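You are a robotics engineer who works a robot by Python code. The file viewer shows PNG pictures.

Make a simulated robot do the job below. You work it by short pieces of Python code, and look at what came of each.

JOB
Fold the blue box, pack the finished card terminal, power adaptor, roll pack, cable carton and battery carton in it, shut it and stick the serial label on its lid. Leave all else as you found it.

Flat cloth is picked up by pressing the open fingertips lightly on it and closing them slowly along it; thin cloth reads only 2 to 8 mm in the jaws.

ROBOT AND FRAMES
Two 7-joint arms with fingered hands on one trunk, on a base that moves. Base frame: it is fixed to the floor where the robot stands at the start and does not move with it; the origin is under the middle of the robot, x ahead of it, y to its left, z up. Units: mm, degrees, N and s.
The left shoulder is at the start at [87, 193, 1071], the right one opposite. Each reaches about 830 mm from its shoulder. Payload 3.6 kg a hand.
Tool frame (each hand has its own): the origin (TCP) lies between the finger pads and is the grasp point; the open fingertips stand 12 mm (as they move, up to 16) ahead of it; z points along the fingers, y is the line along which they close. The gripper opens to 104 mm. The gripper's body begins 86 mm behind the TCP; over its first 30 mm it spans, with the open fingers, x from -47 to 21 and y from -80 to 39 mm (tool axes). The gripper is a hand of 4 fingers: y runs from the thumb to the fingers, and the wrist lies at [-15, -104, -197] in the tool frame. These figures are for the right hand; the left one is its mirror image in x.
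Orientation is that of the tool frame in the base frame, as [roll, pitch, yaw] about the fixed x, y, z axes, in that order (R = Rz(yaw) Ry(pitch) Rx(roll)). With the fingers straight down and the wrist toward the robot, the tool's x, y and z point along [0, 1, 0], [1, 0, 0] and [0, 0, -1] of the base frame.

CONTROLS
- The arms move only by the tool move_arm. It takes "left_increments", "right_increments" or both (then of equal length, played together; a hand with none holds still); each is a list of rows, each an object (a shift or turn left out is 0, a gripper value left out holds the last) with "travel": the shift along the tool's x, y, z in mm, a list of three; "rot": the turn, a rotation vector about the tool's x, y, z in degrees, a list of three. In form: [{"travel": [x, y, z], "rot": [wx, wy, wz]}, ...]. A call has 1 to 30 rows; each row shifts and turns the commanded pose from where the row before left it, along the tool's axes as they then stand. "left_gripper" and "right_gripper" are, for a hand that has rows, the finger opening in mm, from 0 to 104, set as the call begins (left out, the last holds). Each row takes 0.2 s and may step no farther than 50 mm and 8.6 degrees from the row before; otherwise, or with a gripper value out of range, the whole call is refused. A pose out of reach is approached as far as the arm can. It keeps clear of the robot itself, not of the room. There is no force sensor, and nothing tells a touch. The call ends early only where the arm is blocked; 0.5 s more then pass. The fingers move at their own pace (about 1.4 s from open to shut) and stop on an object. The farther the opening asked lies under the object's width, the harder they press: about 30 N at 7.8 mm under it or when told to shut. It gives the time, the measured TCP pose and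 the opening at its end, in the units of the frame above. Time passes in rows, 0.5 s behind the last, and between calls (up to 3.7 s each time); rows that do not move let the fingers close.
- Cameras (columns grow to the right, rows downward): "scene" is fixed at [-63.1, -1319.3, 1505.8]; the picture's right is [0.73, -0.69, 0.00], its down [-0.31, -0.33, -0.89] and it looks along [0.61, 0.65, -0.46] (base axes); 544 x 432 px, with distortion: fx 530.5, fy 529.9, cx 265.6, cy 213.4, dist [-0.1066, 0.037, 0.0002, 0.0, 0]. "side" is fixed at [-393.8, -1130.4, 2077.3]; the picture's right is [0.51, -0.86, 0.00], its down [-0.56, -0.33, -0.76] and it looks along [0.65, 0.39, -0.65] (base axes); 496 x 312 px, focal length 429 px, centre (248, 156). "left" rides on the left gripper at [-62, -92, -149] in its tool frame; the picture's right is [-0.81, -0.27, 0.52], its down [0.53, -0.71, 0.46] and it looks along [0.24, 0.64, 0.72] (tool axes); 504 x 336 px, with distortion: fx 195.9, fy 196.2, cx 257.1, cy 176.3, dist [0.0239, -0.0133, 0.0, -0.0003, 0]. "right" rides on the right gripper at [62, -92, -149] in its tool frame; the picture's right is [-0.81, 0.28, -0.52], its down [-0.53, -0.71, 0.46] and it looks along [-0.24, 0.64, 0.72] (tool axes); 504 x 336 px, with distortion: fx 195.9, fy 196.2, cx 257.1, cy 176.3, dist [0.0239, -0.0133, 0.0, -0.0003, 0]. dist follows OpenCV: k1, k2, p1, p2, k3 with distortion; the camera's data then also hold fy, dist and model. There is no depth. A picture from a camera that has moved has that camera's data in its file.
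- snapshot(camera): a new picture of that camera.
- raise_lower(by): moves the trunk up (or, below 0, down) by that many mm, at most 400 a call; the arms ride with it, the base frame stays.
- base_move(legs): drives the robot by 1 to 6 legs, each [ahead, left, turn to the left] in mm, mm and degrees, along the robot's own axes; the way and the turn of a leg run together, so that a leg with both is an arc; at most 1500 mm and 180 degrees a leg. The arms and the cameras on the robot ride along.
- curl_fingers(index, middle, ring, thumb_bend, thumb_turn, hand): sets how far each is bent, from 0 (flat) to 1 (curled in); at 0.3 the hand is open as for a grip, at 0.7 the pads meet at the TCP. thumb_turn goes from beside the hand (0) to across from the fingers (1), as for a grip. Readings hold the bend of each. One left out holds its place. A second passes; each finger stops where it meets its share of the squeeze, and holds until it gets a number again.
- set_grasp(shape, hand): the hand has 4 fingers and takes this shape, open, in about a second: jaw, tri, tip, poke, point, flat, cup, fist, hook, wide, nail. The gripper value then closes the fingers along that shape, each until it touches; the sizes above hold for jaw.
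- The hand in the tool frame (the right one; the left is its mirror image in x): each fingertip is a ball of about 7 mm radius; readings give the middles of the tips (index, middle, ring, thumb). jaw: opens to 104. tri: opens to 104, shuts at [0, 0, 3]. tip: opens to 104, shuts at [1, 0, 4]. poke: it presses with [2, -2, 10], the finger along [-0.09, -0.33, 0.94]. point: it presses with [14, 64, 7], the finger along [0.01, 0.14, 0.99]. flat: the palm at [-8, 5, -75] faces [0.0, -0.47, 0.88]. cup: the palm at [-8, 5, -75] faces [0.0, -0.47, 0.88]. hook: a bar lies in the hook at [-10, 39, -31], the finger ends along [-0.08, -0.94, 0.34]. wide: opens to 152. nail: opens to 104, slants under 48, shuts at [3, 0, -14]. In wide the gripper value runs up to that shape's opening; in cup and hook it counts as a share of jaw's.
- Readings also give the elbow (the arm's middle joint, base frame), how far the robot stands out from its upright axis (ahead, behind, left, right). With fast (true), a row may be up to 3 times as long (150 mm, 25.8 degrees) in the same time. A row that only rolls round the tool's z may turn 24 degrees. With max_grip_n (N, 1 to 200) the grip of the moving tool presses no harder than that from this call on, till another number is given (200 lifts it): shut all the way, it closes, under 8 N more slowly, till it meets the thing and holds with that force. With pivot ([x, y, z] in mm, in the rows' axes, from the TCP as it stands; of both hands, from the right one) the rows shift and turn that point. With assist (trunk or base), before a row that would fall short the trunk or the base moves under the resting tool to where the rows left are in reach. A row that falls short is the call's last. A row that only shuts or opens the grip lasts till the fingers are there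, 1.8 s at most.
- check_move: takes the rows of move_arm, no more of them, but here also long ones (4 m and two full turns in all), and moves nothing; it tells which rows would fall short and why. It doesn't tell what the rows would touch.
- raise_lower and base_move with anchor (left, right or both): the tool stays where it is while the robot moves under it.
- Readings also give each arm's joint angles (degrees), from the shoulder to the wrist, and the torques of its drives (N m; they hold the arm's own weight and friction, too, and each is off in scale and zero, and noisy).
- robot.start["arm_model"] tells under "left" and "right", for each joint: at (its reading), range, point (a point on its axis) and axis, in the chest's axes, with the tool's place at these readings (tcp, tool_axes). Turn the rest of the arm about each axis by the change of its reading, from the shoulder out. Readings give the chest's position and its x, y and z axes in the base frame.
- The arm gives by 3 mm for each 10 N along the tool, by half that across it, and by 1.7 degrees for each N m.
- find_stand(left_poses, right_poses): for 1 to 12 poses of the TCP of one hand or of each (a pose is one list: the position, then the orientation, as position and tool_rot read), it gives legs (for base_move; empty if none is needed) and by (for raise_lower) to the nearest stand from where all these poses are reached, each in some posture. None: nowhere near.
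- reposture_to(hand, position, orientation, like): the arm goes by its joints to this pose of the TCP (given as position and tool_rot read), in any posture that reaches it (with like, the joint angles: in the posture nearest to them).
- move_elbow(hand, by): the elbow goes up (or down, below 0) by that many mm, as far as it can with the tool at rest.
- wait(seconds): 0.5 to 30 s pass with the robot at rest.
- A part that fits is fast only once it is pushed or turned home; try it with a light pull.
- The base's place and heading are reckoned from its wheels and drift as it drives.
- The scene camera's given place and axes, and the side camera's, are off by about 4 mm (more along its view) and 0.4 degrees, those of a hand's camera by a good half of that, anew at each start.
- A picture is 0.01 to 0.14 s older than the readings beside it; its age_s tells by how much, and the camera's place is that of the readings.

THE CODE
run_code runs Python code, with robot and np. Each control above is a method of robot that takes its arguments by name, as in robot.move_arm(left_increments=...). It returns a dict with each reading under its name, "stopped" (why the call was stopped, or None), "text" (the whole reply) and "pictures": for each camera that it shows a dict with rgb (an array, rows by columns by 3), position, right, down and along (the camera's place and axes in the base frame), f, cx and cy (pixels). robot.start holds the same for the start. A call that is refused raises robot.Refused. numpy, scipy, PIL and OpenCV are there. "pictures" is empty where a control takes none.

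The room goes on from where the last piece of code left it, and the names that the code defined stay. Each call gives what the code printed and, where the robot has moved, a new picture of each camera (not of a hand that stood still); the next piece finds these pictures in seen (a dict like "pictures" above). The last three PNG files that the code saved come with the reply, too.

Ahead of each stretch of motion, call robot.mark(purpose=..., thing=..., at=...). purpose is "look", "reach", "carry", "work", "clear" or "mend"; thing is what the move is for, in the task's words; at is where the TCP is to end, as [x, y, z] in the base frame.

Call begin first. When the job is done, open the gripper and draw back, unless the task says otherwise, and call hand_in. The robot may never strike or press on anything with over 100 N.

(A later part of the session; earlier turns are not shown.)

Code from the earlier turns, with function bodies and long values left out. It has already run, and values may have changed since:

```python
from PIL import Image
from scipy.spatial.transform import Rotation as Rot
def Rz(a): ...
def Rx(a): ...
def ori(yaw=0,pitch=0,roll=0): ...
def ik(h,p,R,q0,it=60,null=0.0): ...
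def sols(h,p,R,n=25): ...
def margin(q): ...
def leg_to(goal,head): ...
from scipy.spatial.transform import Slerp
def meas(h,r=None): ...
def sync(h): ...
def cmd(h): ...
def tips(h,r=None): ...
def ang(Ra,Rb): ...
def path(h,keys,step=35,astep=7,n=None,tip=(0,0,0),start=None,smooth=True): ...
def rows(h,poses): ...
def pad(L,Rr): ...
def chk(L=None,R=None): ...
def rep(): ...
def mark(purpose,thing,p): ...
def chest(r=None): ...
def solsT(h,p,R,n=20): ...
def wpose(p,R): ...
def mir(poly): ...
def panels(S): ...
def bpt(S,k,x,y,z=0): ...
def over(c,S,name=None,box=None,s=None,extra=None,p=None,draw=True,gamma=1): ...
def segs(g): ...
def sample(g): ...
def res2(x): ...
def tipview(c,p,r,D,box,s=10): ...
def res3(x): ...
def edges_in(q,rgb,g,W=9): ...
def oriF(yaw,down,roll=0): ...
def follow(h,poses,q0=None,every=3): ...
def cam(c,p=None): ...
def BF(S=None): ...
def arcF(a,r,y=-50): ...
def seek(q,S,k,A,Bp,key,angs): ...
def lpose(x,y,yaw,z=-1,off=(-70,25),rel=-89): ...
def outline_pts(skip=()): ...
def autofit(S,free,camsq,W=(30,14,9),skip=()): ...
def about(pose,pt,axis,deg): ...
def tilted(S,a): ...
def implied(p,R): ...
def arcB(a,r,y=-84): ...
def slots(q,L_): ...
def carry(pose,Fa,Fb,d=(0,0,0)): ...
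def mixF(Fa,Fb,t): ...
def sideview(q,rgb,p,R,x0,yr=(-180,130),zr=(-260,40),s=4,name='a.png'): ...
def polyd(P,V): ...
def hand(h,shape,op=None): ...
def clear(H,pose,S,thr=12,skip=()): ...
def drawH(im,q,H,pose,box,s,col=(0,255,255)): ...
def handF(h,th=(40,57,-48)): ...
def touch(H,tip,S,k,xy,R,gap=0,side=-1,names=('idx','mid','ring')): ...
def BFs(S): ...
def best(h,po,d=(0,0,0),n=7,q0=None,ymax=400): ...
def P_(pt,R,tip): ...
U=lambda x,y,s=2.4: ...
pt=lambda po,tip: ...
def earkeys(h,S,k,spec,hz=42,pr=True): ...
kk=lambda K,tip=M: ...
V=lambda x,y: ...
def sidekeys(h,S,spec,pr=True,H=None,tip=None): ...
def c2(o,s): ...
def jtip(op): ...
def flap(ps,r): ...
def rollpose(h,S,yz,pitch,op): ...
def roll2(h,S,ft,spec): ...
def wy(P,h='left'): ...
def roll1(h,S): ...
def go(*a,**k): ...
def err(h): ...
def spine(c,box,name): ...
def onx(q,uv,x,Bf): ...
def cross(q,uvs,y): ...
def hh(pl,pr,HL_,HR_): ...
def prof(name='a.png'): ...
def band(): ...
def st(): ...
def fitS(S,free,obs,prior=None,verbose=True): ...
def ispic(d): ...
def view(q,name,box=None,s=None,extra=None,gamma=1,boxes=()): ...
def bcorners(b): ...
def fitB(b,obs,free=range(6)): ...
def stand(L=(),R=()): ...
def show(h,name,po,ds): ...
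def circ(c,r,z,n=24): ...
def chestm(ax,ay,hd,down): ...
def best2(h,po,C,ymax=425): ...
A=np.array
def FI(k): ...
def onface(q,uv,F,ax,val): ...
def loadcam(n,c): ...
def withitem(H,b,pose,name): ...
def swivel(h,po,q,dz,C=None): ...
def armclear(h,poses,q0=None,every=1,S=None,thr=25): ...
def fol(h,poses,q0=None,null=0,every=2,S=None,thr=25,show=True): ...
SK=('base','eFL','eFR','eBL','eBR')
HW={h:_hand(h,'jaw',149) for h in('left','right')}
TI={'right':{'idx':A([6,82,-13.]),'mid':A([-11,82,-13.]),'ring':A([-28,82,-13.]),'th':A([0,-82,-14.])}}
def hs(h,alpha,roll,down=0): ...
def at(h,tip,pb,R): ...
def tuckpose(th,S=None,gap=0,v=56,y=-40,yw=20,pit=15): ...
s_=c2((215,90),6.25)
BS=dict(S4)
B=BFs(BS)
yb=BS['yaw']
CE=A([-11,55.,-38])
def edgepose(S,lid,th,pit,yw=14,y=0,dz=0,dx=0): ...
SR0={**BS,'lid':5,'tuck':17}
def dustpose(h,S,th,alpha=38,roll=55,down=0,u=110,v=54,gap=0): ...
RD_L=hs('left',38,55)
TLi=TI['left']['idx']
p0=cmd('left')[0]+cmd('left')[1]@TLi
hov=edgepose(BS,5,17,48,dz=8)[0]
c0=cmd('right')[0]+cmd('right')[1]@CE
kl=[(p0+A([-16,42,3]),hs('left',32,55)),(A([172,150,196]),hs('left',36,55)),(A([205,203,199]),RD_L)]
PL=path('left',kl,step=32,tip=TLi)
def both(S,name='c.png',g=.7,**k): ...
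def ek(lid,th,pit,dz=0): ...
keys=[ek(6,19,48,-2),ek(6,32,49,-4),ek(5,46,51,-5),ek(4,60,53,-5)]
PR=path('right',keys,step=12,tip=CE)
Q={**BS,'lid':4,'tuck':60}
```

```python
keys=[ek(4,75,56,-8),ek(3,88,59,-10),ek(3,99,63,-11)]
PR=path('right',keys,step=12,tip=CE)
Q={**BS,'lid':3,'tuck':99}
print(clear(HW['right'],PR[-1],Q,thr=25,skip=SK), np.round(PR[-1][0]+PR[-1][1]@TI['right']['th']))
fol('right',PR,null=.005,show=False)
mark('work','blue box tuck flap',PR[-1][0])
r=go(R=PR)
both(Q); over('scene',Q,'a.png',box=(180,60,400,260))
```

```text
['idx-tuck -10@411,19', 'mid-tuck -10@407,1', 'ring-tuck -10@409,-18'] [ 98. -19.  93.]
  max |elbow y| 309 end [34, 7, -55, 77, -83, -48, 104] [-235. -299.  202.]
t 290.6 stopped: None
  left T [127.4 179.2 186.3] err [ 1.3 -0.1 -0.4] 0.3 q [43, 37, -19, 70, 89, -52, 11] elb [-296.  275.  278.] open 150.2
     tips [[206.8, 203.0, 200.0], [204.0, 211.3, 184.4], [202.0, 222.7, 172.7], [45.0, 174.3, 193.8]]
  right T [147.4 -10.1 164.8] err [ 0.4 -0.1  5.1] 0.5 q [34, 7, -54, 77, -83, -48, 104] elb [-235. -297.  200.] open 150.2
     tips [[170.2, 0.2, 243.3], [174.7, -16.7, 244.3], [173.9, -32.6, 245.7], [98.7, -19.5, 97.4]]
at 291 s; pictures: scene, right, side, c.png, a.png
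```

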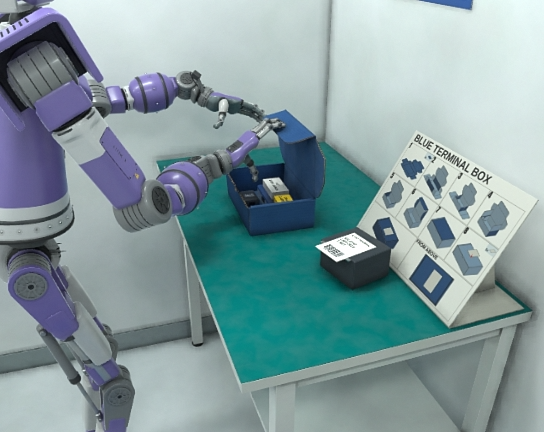

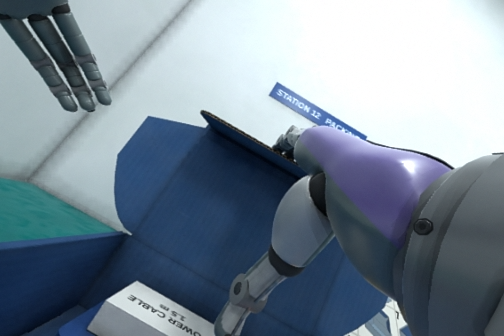

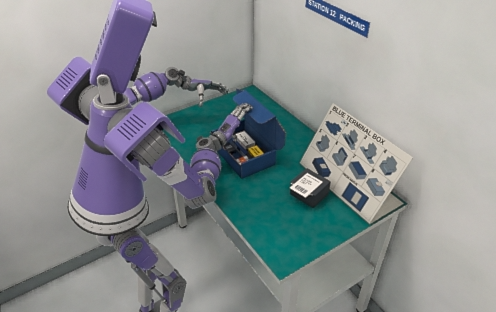

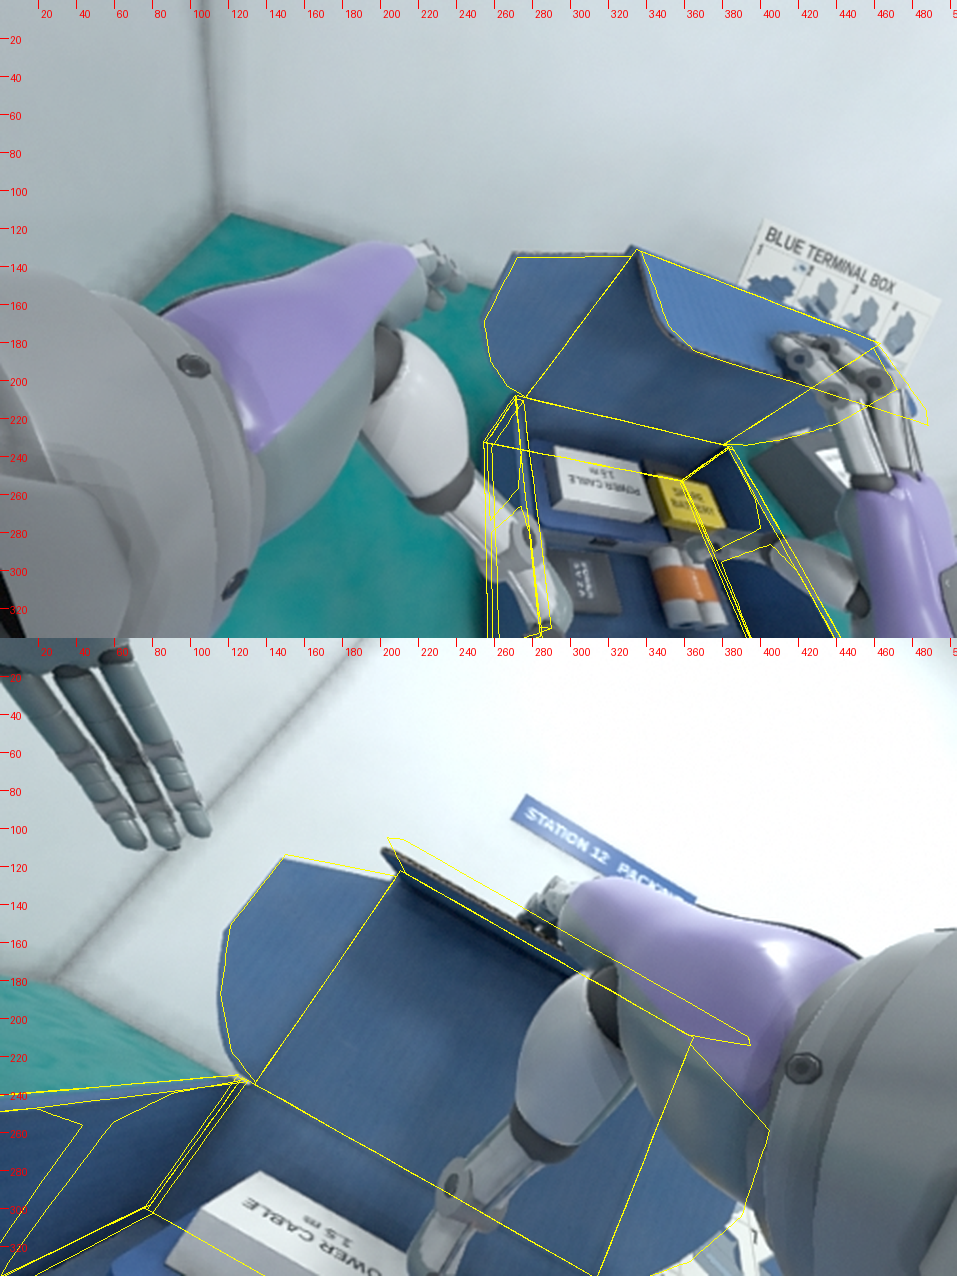

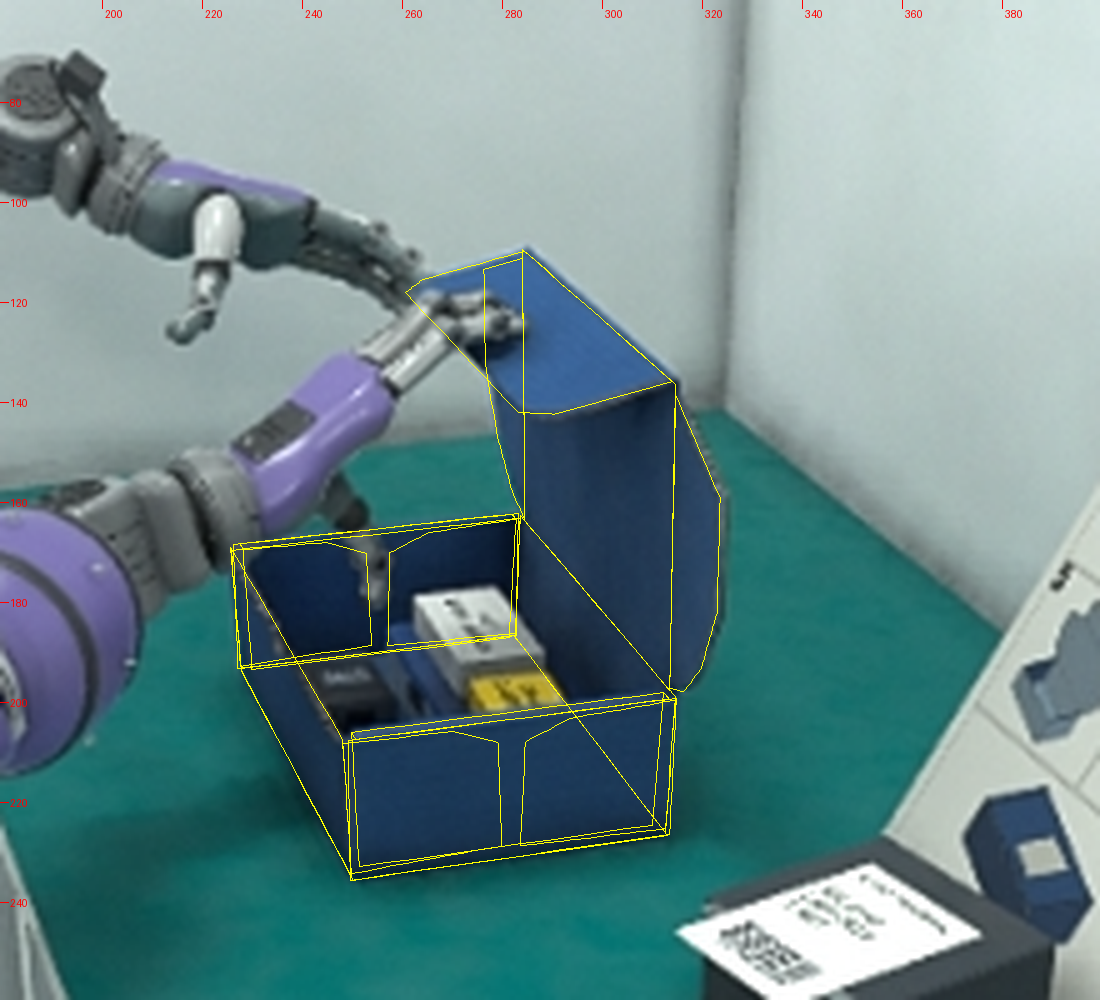

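```python
def dustedge(h,S,th,lid,u=118,back=21,alpha=38,roll=55,down=0,gap=0,bias=0):
    "finger's distal phalanx (point 'back' mm from the tip) against the flap's free edge"
    s=1 if h=='left' else -1; k='dL' if h=='left' else 'dR'; Q=dict(S); Q[k]=th; Q['lid']=lid
    R=hs(h,alpha,roll,down); d=A([0,.52,.85]); m=TI[h]['idx']-back*d
    E=bpt(Q,k,167+u,s*193.5,-1.5); ed=panels(Q)[k][0][:,0]; n=np.cross(R@d,ed); n/=np.linalg.norm(n)
    if n@(Rz(S['yaw'])@A([0,s,0]))<0: n=-n
    return (E+n*(10+gap)-R@m-bias*(Rz(S['yaw'])@A([0,s,0])),R),Q
SD={**BS,'lid':4,'tuck':65}
for h in('left','right'):
    for th in (2,15,30,45):
        P,Q=dustedge(h,SD,th,4); print(h,th,np.round(B.l(P[0]+P[1]@TI[h]['idx'])),clear(HW[h],P,Q,thr=9,skip=SK))
TRi=TI['right']['idx']
preR=dustedge('right',SD,3,4,gap=9)[0]; preL=dustedge('left',SD,1,4,gap=9)[0]
t0=cmd('right')[0]+cmd('right')[1]@TRi; print(np.round(t0))
tR=preR[0]+preR[1]@TRi
def mixR(R0,R1,t): return Slerp([0,1],Rot.from_matrix([R0,R1]))(t).as_matrix()
R0=cmd('right')[1]
kr=[(t0+A([-3,-6,40]),ori(yb+15,57)),(A([150,-70,292]),mixR(ori(yb+15,55),preR[1],.2)),(A([152,-170,270]),mixR(ori(yb+15,55),preR[1],.58)),(A([185,-245,215]),mixR(ori(yb+15,55),preR[1],.92)),(tR+A([-6,-8,1]),preR[1]),(tR,preR[1])]
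PR=path('right',kr,step=36,tip=TRi)
PL=path('left',[(preL[0]+preL[1]@TLi,preL[1])],tip=TLi,n=5); PL=[cmd('left')]*(len(PR)-5)+PL
for a,b in zip(PL,PR): print(np.round(b[0]+b[1]@TRi),np.round(b[0]+b[1]@TI['right']['th']),clear(HW['right'],b,SD,thr=12,skip=SK),clear(HW['left'],a,SD,thr=12,skip=SK))
fol('right',PR,null=.005); chk(L=PL,R=PR)
```

```text
left 2 [103. 190. 188.] ['idx-dL -0@286,201', 'mid-dL 6@268,207']
left 15 [ 87. 188. 188.] ['idx-dL -0@286,199', 'mid-dL 6@268,205']
left 30 [ 70. 181. 187.] ['idx-dL -0@286,197', 'mid-dL 6@268,202']
left 45 [ 55. 170. 186.] ['idx-dL 0@286,195', 'mid-dL 6@268,198']
right 2 [ 103. -190.  188.] ['idx-dR -0@286,-201', 'mid-dR 6@268,-207']
right 15 [  87. -188.  188.] ['idx-dR -0@286,-199', 'mid-dR 6@268,-205']
right 30 [  70. -181.  187.] ['idx-dR -0@286,-197', 'mid-dR 6@268,-202']
right 45 [  55. -170.  186.] ['idx-dR 0@286,-195', 'mid-dR 6@268,-198']
[171.   1. 239.]
[169.  -3. 274.] [ 85. -26. 134.] ['idx-tuck -9@400,18', 'mid-tuck -9@396,1', 'ring-tuck -10@398,-18'] []
[164. -17. 285.] [ 69. -34. 152.] ['idx-tuck -3@415,2', 'mid-tuck -3@417,-17', 'ring-tuck -5@413,-35'] []
[154. -46. 290.] [ 49. -55. 164.] ['idx-tuck 4@418,-26', 'mid-tuck 2@413,-43', 'ring-tuck -1@415,-62'] []
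[150. -74. 292.] [ 36. -74. 174.] ['idx-tuck 5@414,-53', 'mid-tuck 2@416,-72', 'ring-tuck -1@417,-90'] []
[150. -98. 290.] [ 28. -89. 181.] ['idx-tuck 4@412,-77', 'mid-tuck -1@413,-95', 'ring-tuck -4@408,-111'] []
[ 151. -121.  285.] [  21. -103.  186.] ['idx-tuck 1@416,-102', 'mid-tuck -3@403,-116', 'ring-tuck 3@390,-129'] []
[ 151. -144.  279.] [  15. -118.  191.] ['idx-tuck -2@397,-120', 'mid-tuck 9@392,-135'] []
[ 152. -165.  272.] [  10. -133.  195.] [] []
[ 154. -187.  263.] [   7. -150.  199.] [] []
[ 160. -212.  250.] [  10. -170.  200.] [] []
[ 170. -234.  235.] [  16. -188.  199.] [] []
[ 182. -245.  218.] [  27. -197.  197.] [] ['idx-dL 9@279,210']
[ 203. -241.  199.] [  47. -193.  188.] [] ['idx-dL 9@281,207']
[ 227. -225.  189.] [  70. -176.  184.] ['idx-dR 9@286,-208'] ['idx-dL 9@286,208']
    0 [139. -15. 197.] [31, 8, -49, 90, -68, -45, 84] [-246. -308.  196.] [] 
    2 [112. -50. 219.] [27, 14, -44, 107, -47, -49, 71] [-263. -342.  191.] [] 
    4 [ 98. -92. 225.] [24, 20, -38, 117, -30, -52, 70] [-273. -381.  195.] [] 
    6 [  91. -127.  224.] [22, 27, -32, 122, -16, -53, 74] [-281. -416.  204.] [] 
    8 [  87. -163.  220.] [19, 34, -26, 124, 0, -51, 78] [-290. -454.  220.] [] 
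    10 [  98. -204.  206.] [18, 41, -21, 119, 17, -44, 81] [-293. -490.  244.] [] 
    12 [ 128. -208.  183.] [24, 42, -24, 107, 31, -38, 80] [-270. -489.  253.] [] 
    13 [ 152. -192.  176.] [29, 38, -27, 100, 33, -38, 78] [-248. -470.  250.] [] 
  max |elbow y| 498 end [29, 38, -27, 100, 33, -38, 78] [-248. -470.  250.]
check: every row is in reach
at 291 s; pictures: scene, side
```

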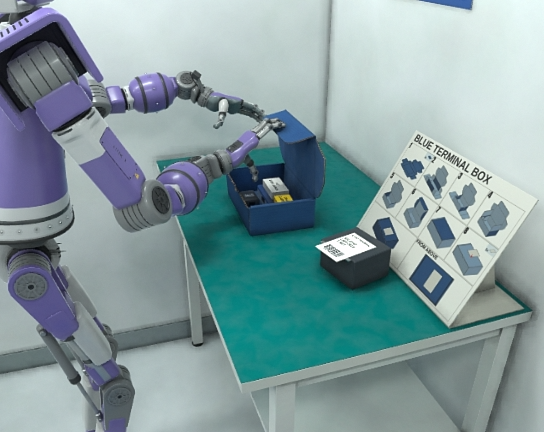

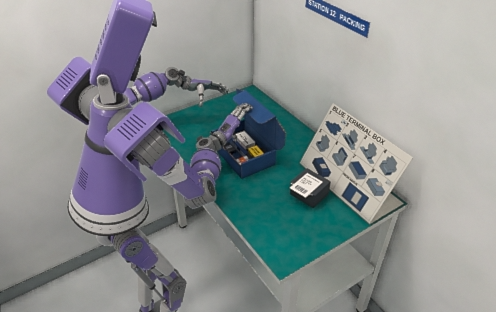

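```python
preR=dustedge('right',SD,3,4,gap=8,back=26)[0]; preL=dustedge('left',SD,1,4,gap=8,back=26)[0]; tR=preR[0]+preR[1]@TRi
Rm=ori(yb+15,55)
kr=[(t0+A([-5,-3,48]),ori(yb+15,57)),(A([146,-70,303]),mixR(Rm,preR[1],.2)),(A([148,-170,280]),mixR(Rm,preR[1],.58)),(A([187,-245,217]),mixR(Rm,preR[1],.92)),(tR+A([-6,-10,1]),preR[1]),(tR,preR[1])]
PR=path('right',kr,step=36,tip=TRi)
PL=path('left',[(preL[0]+preL[1]@TLi+A([-8,12,2]),preL[1]),(preL[0]+preL[1]@TLi,preL[1])],tip=TLi,n=5); PL=[cmd('left')]*(len(PR)-5)+PL
for a,b in zip(PL,PR): print(np.round(b[0]+b[1]@TRi),clear(HW['right'],b,SD,thr=8,skip=SK),clear(HW['left'],a,SD,thr=8,skip=SK))
mark('reach','blue box dust flaps',PR[-1][0])
r=go(L=PL,R=PR)
both(SD); over('scene',SD,'a.png',box=(180,60,400,260))
```

```text
[168.  -1. 276.] ['idx-tuck -9@402,20', 'mid-tuck -10@404,1', 'ring-tuck -10@406,-18'] []
[163.  -9. 292.] ['idx-tuck 4@420,10', 'mid-tuck 4@415,-7', 'ring-tuck 3@417,-26'] []
[152. -39. 300.] [] []
[146. -71. 303.] [] []
[146. -96. 301.] ['ring-tuck 6@409,-107'] []
[ 146. -120.  296.] ['mid-tuck 6@404,-112', 'ring-tuck 6@398,-128'] []
[ 147. -143.  290.] ['idx-tuck 7@405,-120'] []
[ 148. -165.  282.] [] []
[ 151. -188.  272.] [] []
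[ 159. -213.  256.] [] []
[ 171. -235.  238.] [] []
[ 185. -245.  219.] [] []
[ 208. -240.  196.] [] []
[ 230. -222.  186.] ['idx-dR 8@288,-208'] ['idx-dL 7@288,208']
t 294.1 stopped: None
  left T [176.9 141.2 173.8] err [-0.4  0.5 -0.1] 0.3 q [51, 28, -22, 57, 86, -50, 7] elb [-243.  243.  285.] open 150.2
     tips [[256.2, 165.0, 187.5], [253.4, 173.3, 171.9], [251.4, 184.7, 160.2], [94.5, 136.3, 181.3]]
  right T [ 154.4 -187.2  175.7] err [-0.3  1.5  2. ] 0.4 q [30, 37, -27, 100, 33, -38, 78] elb [-243. -464.  246.] open 149.5
     tips [[228.8, -220.5, 187.6], [225.8, -228.8, 173.7], [222.8, -241.1, 162.4], [72.6, -171.8, 184.1]]
at 294 s; pictures: scene, right, left, side, c.png, a.png
```

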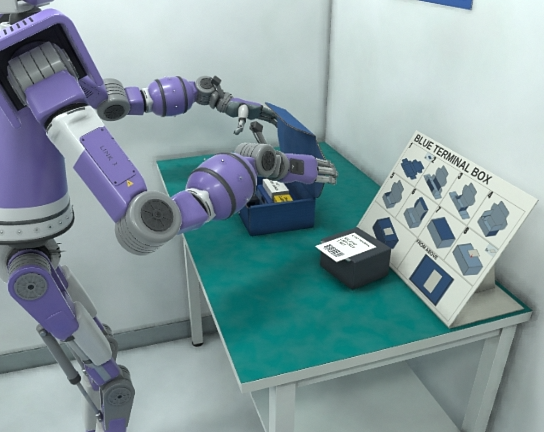

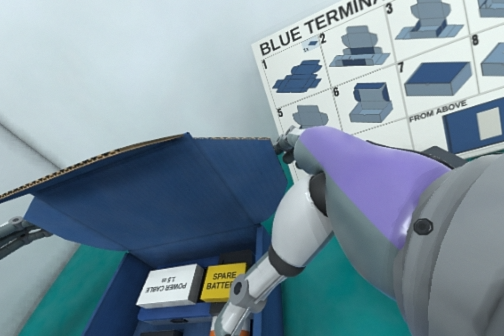

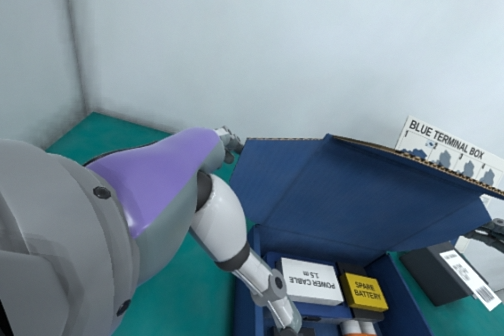

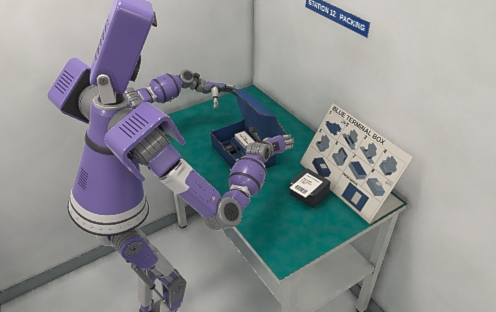

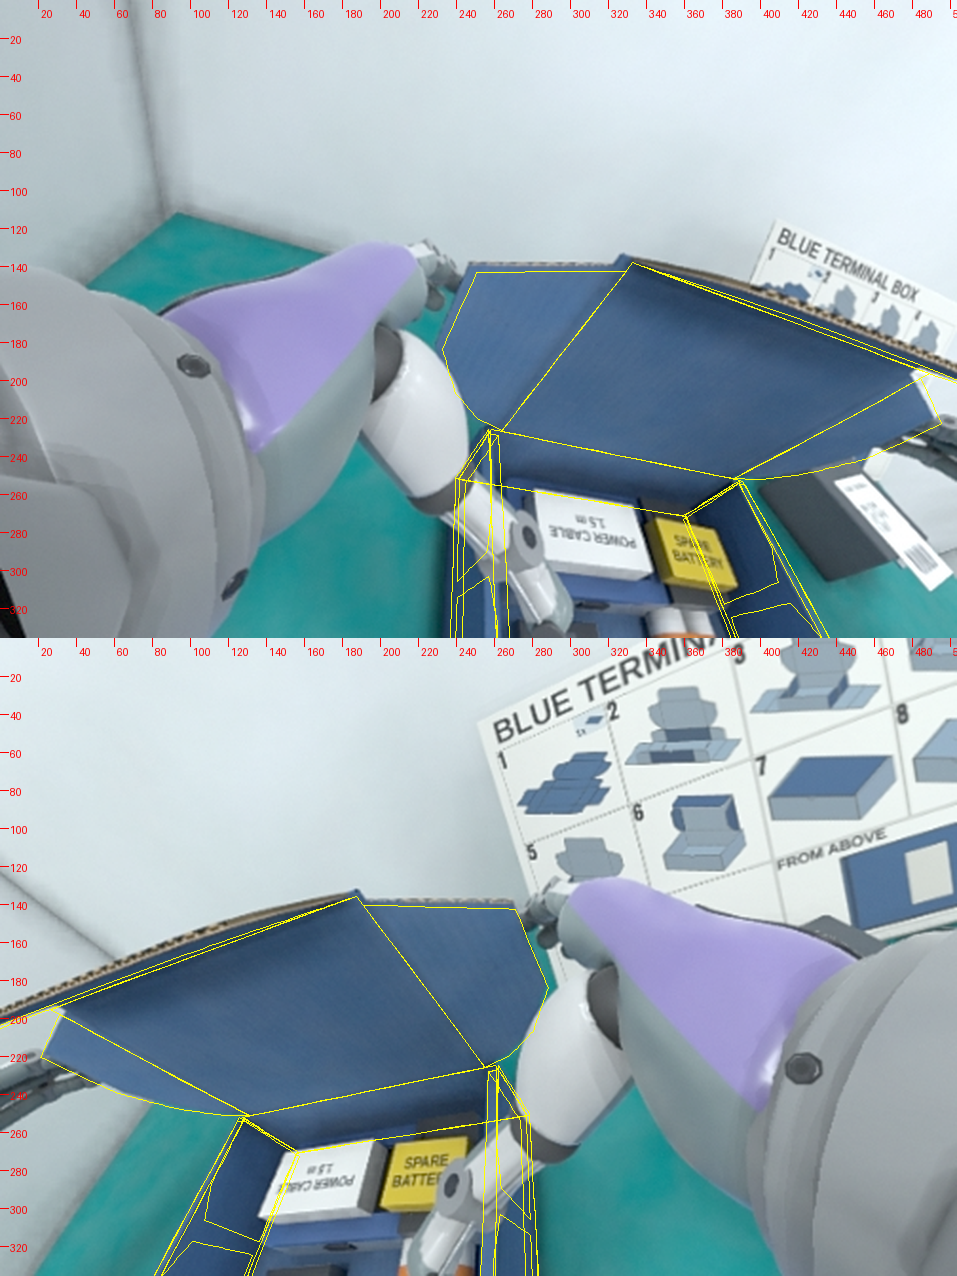

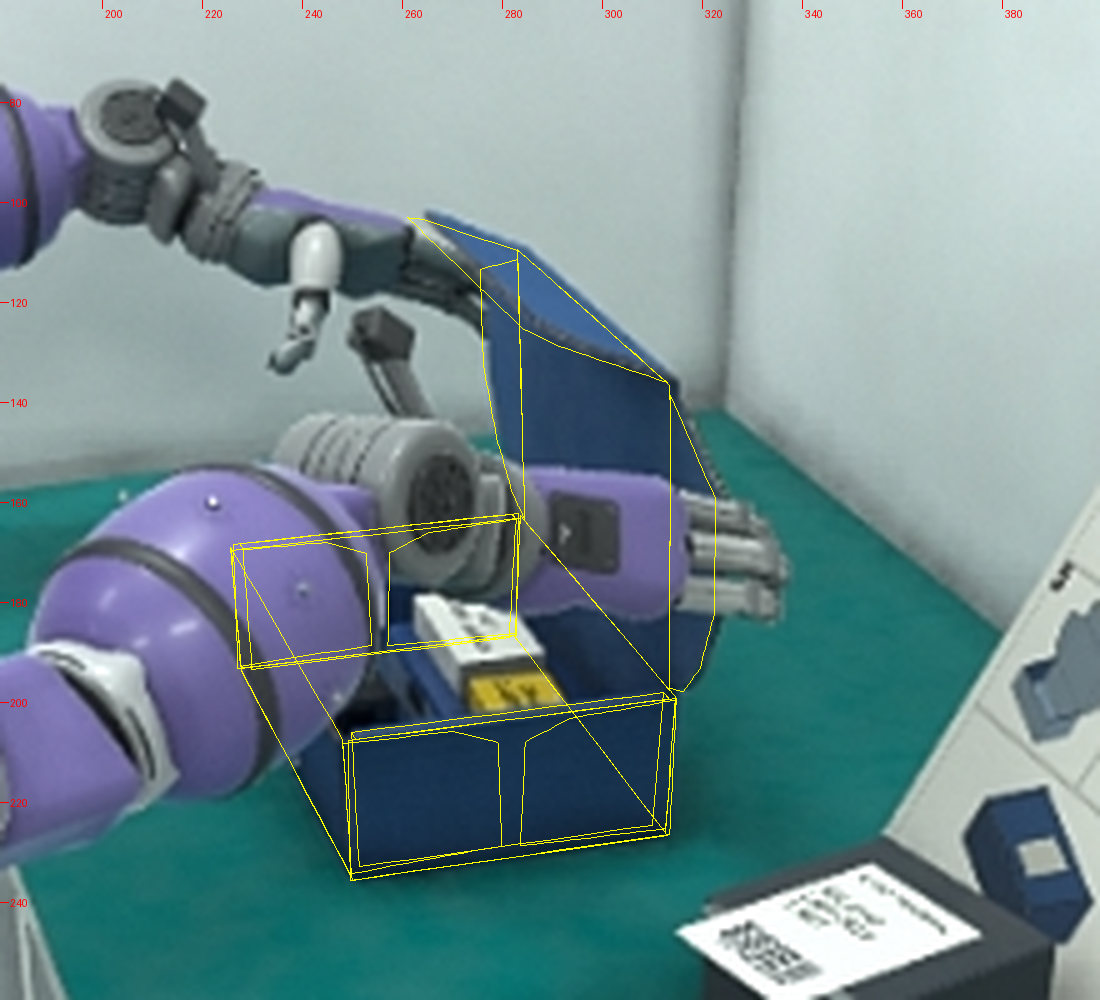

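```python
ql=cam('left'); qr=cam('right'); qs=cam('scene')
over('left',SD,'a.png',box=(200,110,410,290),gamma=.6,draw=False)
over('right',SD,'b.png',box=(100,110,310,290),gamma=.6,draw=False)
over('right',SD,'c.png',box=(250,0,504,170),gamma=1,draw=False)
```

```text
at 294 s; pictures: a.png, b.png, c.png
```

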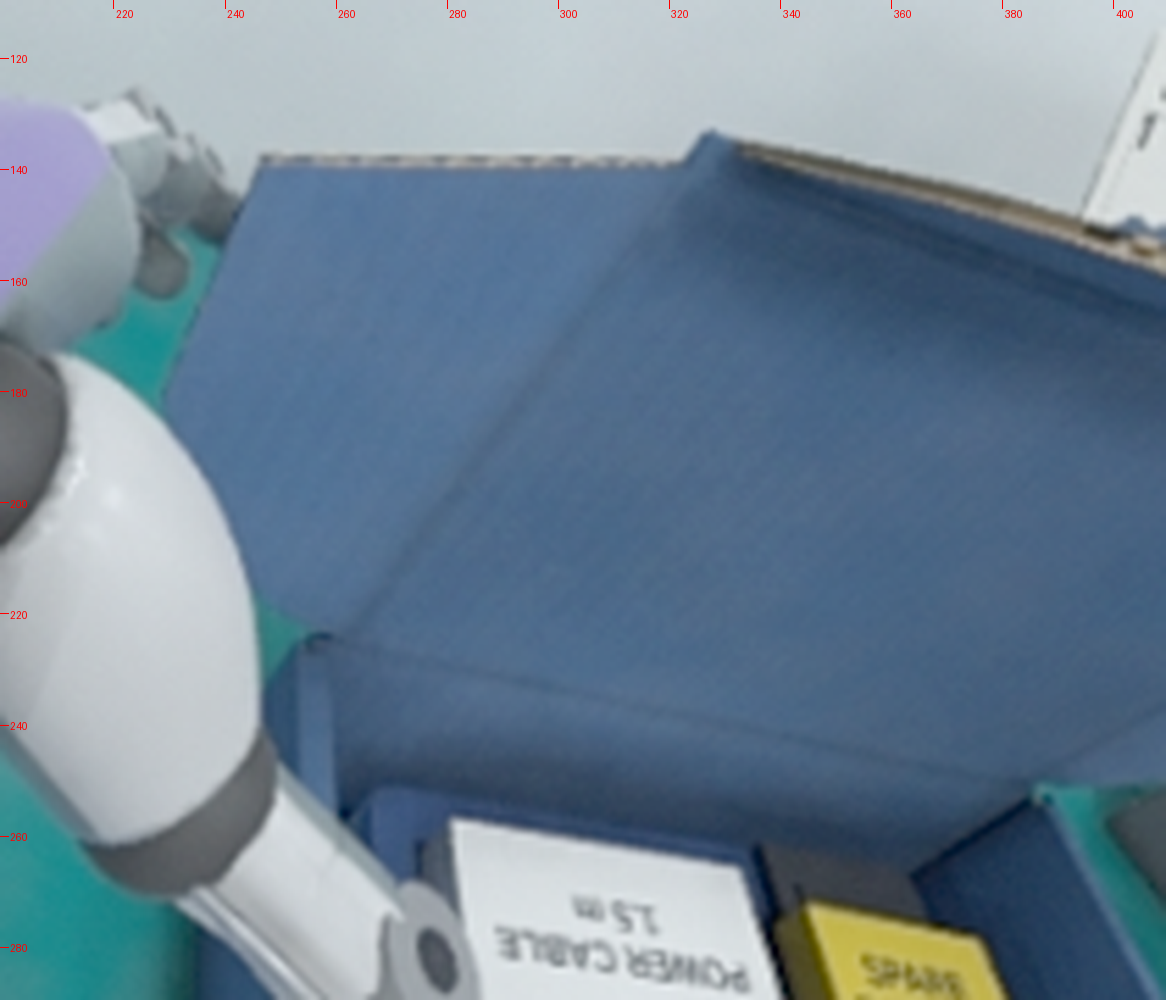

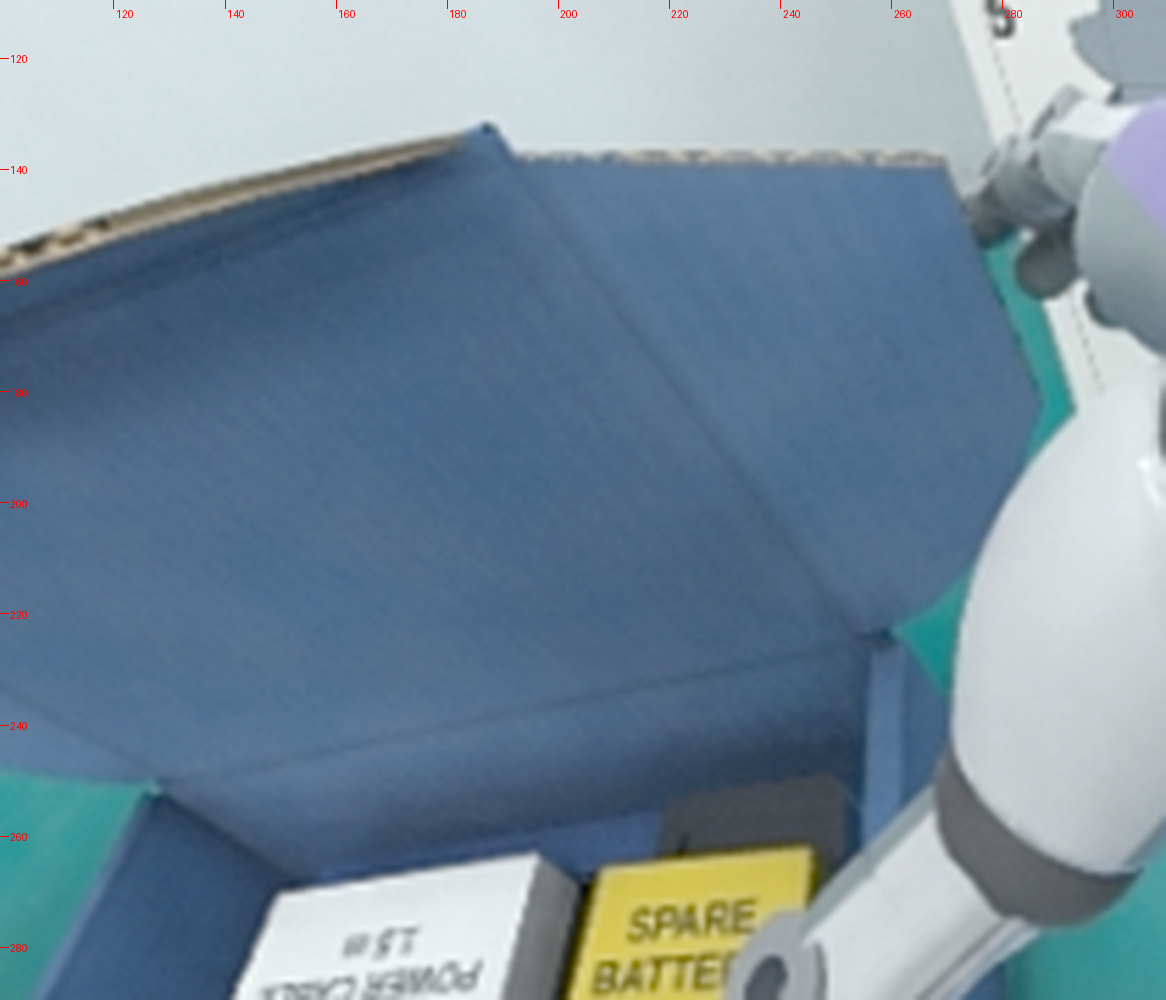

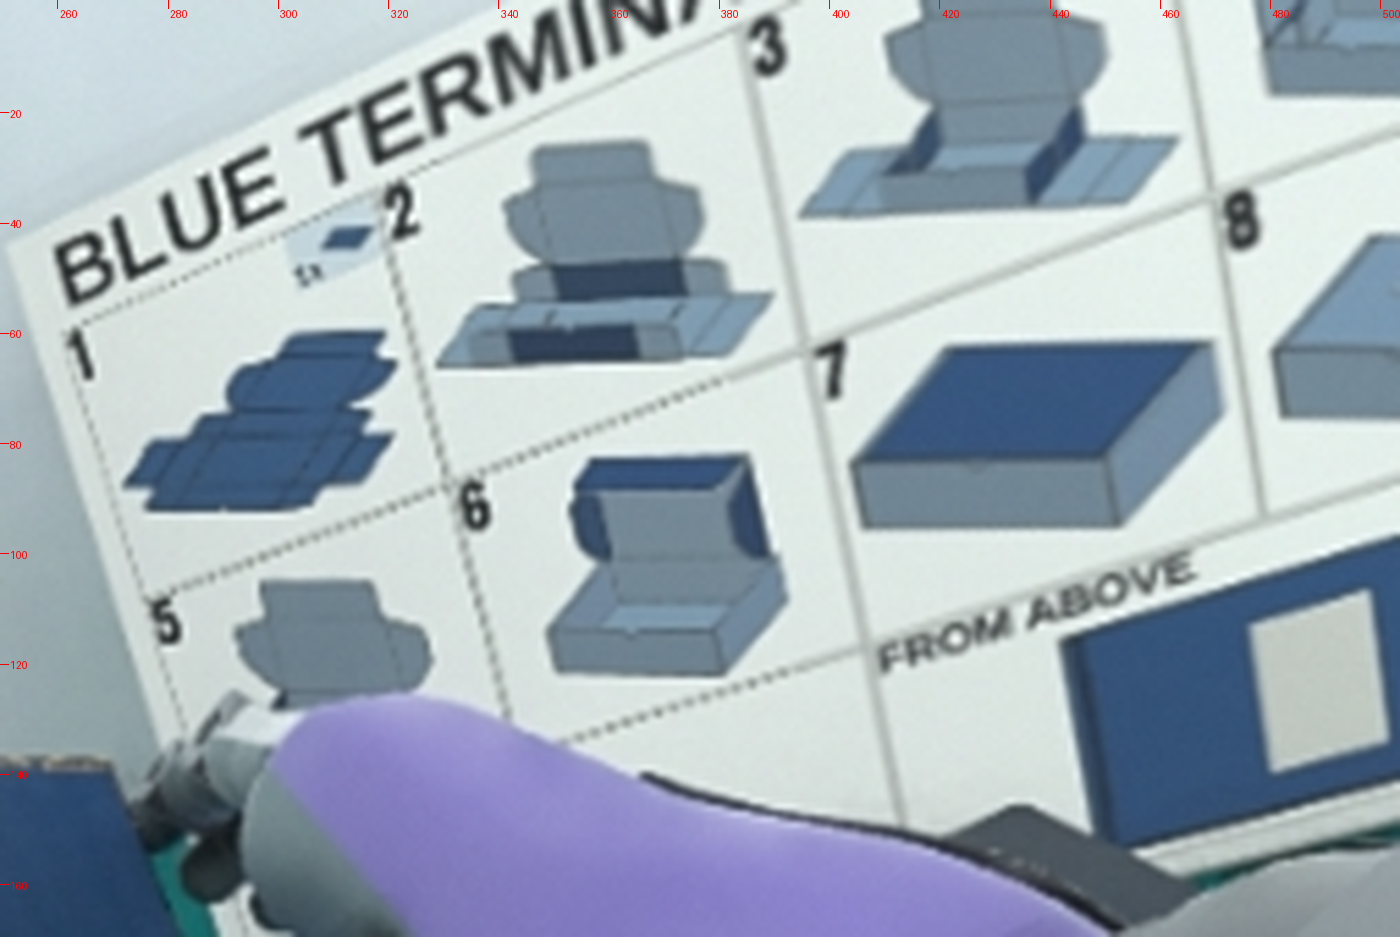

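```python
a_=c2((200,110),5.5556); b_=c2((100,110),5.5556)
oL=[(ql,'dL',(303,193.5),a_(261,167)),(ql,'dL',(243,193.5),a_(163,396)),(ql,'dL',(330,122),a_(682,166)),(ql,'lid',(167,122),a_(345,640)),(ql,'lid',(167,-122),a_(1025,782)),(ql,'lid',(335.5,122),a_(712,138))]
oR=[(qr,'dR',(303,-193.5),b_(946,166)),(qr,'dR',(243,-193.5),b_(1043,402)),(qr,'dR',(330,-122),b_(515,163)),(qr,'lid',(167,-122),b_(855,637)),(qr,'lid',(167,122),b_(168,781)),(qr,'lid',(335.5,-122),b_(488,132))]
oS=[(qs,'SR',(-88,-133,-2),s_(222,910)),(qs,'SR',(88,-133,-2),s_(616,856)),(qs,'SR',(88,-214,-2),s_(626,683)),(qs,'IL',(84,222),s_(430,459)),(qs,'SL',(-88,214,-2),s_(72,497))]
S5=fitS(SD,['x','y','yaw','B','lid','dL','dR','z'],oL+oR+oS)
S5L=fitS({**S5},['x','y','z','lid'],oL); S5R=fitS({**S5},['x','y','z','lid'],oR)
for h,S in(('left',S5L),('right',S5R)): print(h,clear(HW[h],meas(h),S,thr=14,skip=SK),clear(HW[h],meas(h),S5,thr=14,skip=SK))
both({**S5,'tuck':62})
```

```text
{'x': 132.7, 'y': -19.2, 'yaw': -3.5, 'B': 87.1, 'lid': 4.0, 'dL': 1.4, 'dR': 2.5, 'z': -1.4} res [0.9, 0.1, 1.2, -0.1, 1.7, -0.5, -0.4, 0.4, -1.0, 0.0, -0.4, 0.0, -1.3, 0.6, -1.6, -0.6, -1.1, -0.6, 0.4, 0.7, 1.2, -0.0, 0.4, 0.4, -0.3, 0.8, 0.5, 0.3, 0.3, 0.7, -0.6, 0.4, 0.1, -0.8]
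{'x': 132.1, 'y': -18.0, 'z': -0.5, 'lid': 4.5} res [0.0, 0.1, 0.3, -0.0, 1.7, -0.4, -0.9, 0.3, -1.0, 0.0, -0.3, 0.1]
{'x': 131.5, 'y': -20.9, 'z': 0.1, 'lid': 4.6} res [0.0, 0.4, -0.3, -0.6, -1.3, -0.7, 1.1, 0.6, 0.9, 0.1, 0.2, 0.3]
left ['idx-dL 2@288,205', 'mid-dL 9@266,207'] ['idx-dL 3@285,202', 'mid-dL 9@267,208']
right ['idx-dR 5@285,-204', 'mid-dR 11@267,-210'] ['idx-dR 5@287,-206', 'mid-dR 11@269,-212']
at 294 s; pictures: c.png
```

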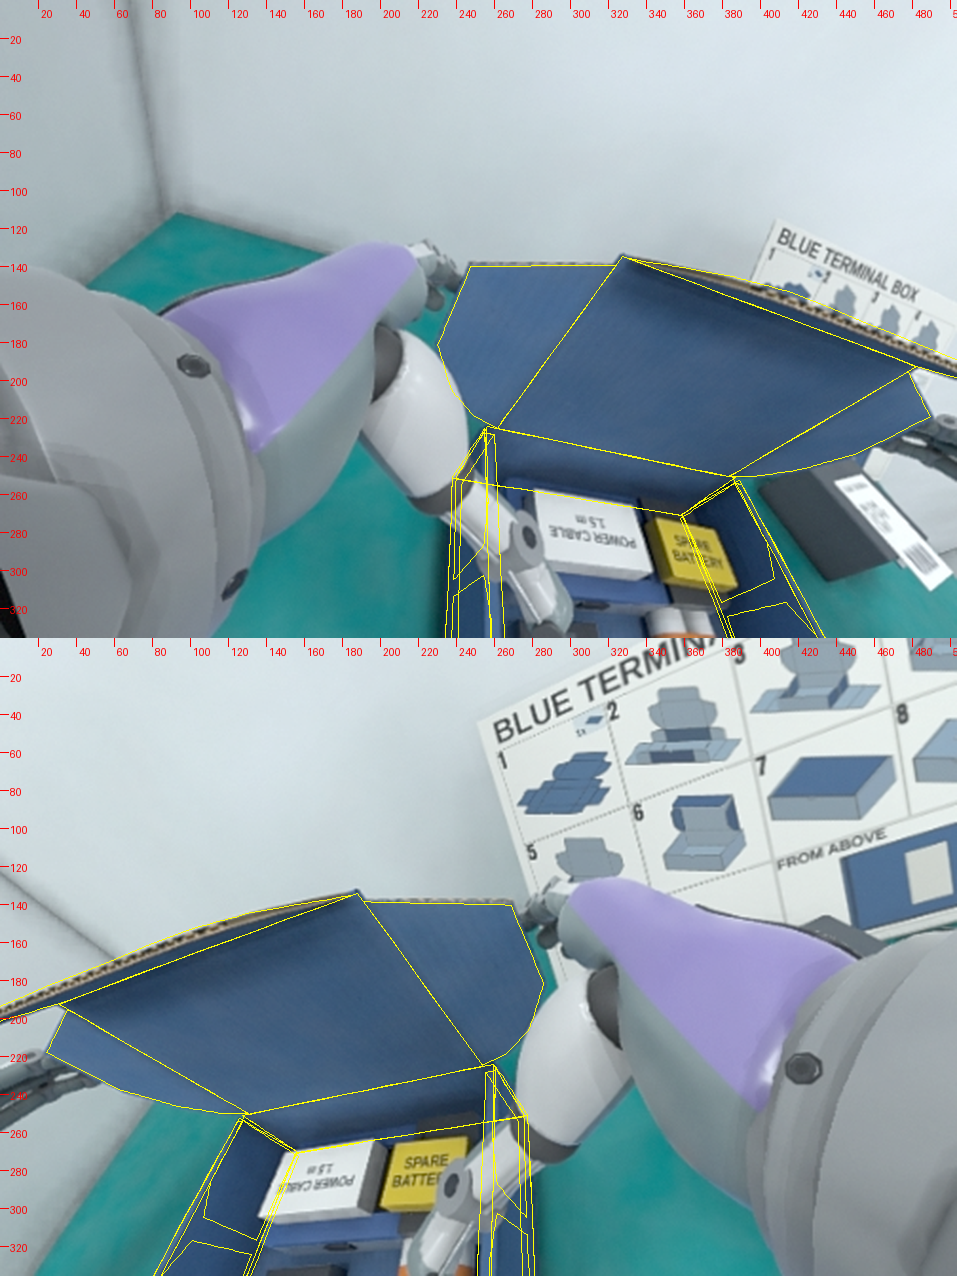

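```python
BS={**S5,'tuck':62}; B=BFs(BS); yb=BS['yaw']
SH={'left':{**S5L,'tuck':62},'right':{**S5R,'tuck':62}}
CO={'left':A([0,0,0.]),'right':A([0,-1.5,-2.])}
def dk(h,th,lid,bias,**k):
    P,Q=dustedge(h,SH[h],th,lid,back=26,bias=bias,**k); return (P[0]+CO[h],P[1])
seq=[(3,4.5,0),(13,4.5,3),(24,4.5,5),(35,5,5),(46,6,5)]
PL=[dk('left',*s) for s in seq]; PR=[dk('right',*s) for s in seq]
PL=path('left',PL,n=8); PR=path('right',PR,n=8)
for a,b in zip(PL,PR): print(np.round(B.l(a[0]+a[1]@TLi)),np.round(B.l(b[0]+b[1]@TRi)))
mark('work','blue box dust flaps',PR[-1][0])
r=go(L=PL,R=PR)
Q={**BS,'dL':46,'dR':46,'lid':6}
both(Q); over('scene',Q,'a.png',box=(180,60,400,260))
```

```text
[105. 187. 185.] [ 107. -190.  184.]
[ 98. 185. 185.] [  99. -187.  184.]
[ 91. 182. 185.] [  92. -184.  183.]
[ 84. 178. 185.] [  84. -181.  183.]
[ 77. 175. 184.] [  77. -178.  183.]
[ 70. 172. 184.] [  70. -174.  183.]
[ 64. 167. 183.] [  63. -170.  182.]
[ 57. 163. 183.] [  57. -165.  181.]
t 296.2 stopped: None
  left T [122.7 117.5 171.5] err [1.7 1.5 1.2] 0.6 q [39, 35, -23, 79, 81, -45, 21] elb [-305.  264.  262.] open 148.5
     tips [[198.9, 139.3, 183.8], [198.8, 150.5, 169.6], [196.8, 161.9, 158.0], [40.4, 111.7, 178.9]]
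  right T [ 105.4 -155.1  171.6] err [ 1.2 -1.   2.7] 0.8 q [21, 33, -24, 110, 21, -43, 84] elb [-281. -451.  222.] open 149.9
     tips [[179.3, -186.6, 183.7], [176.3, -197.5, 169.5], [173.3, -209.7, 158.3], [23.8, -138.9, 180.0]]
at 296 s; pictures: scene, right, left, side, c.png, a.png
```

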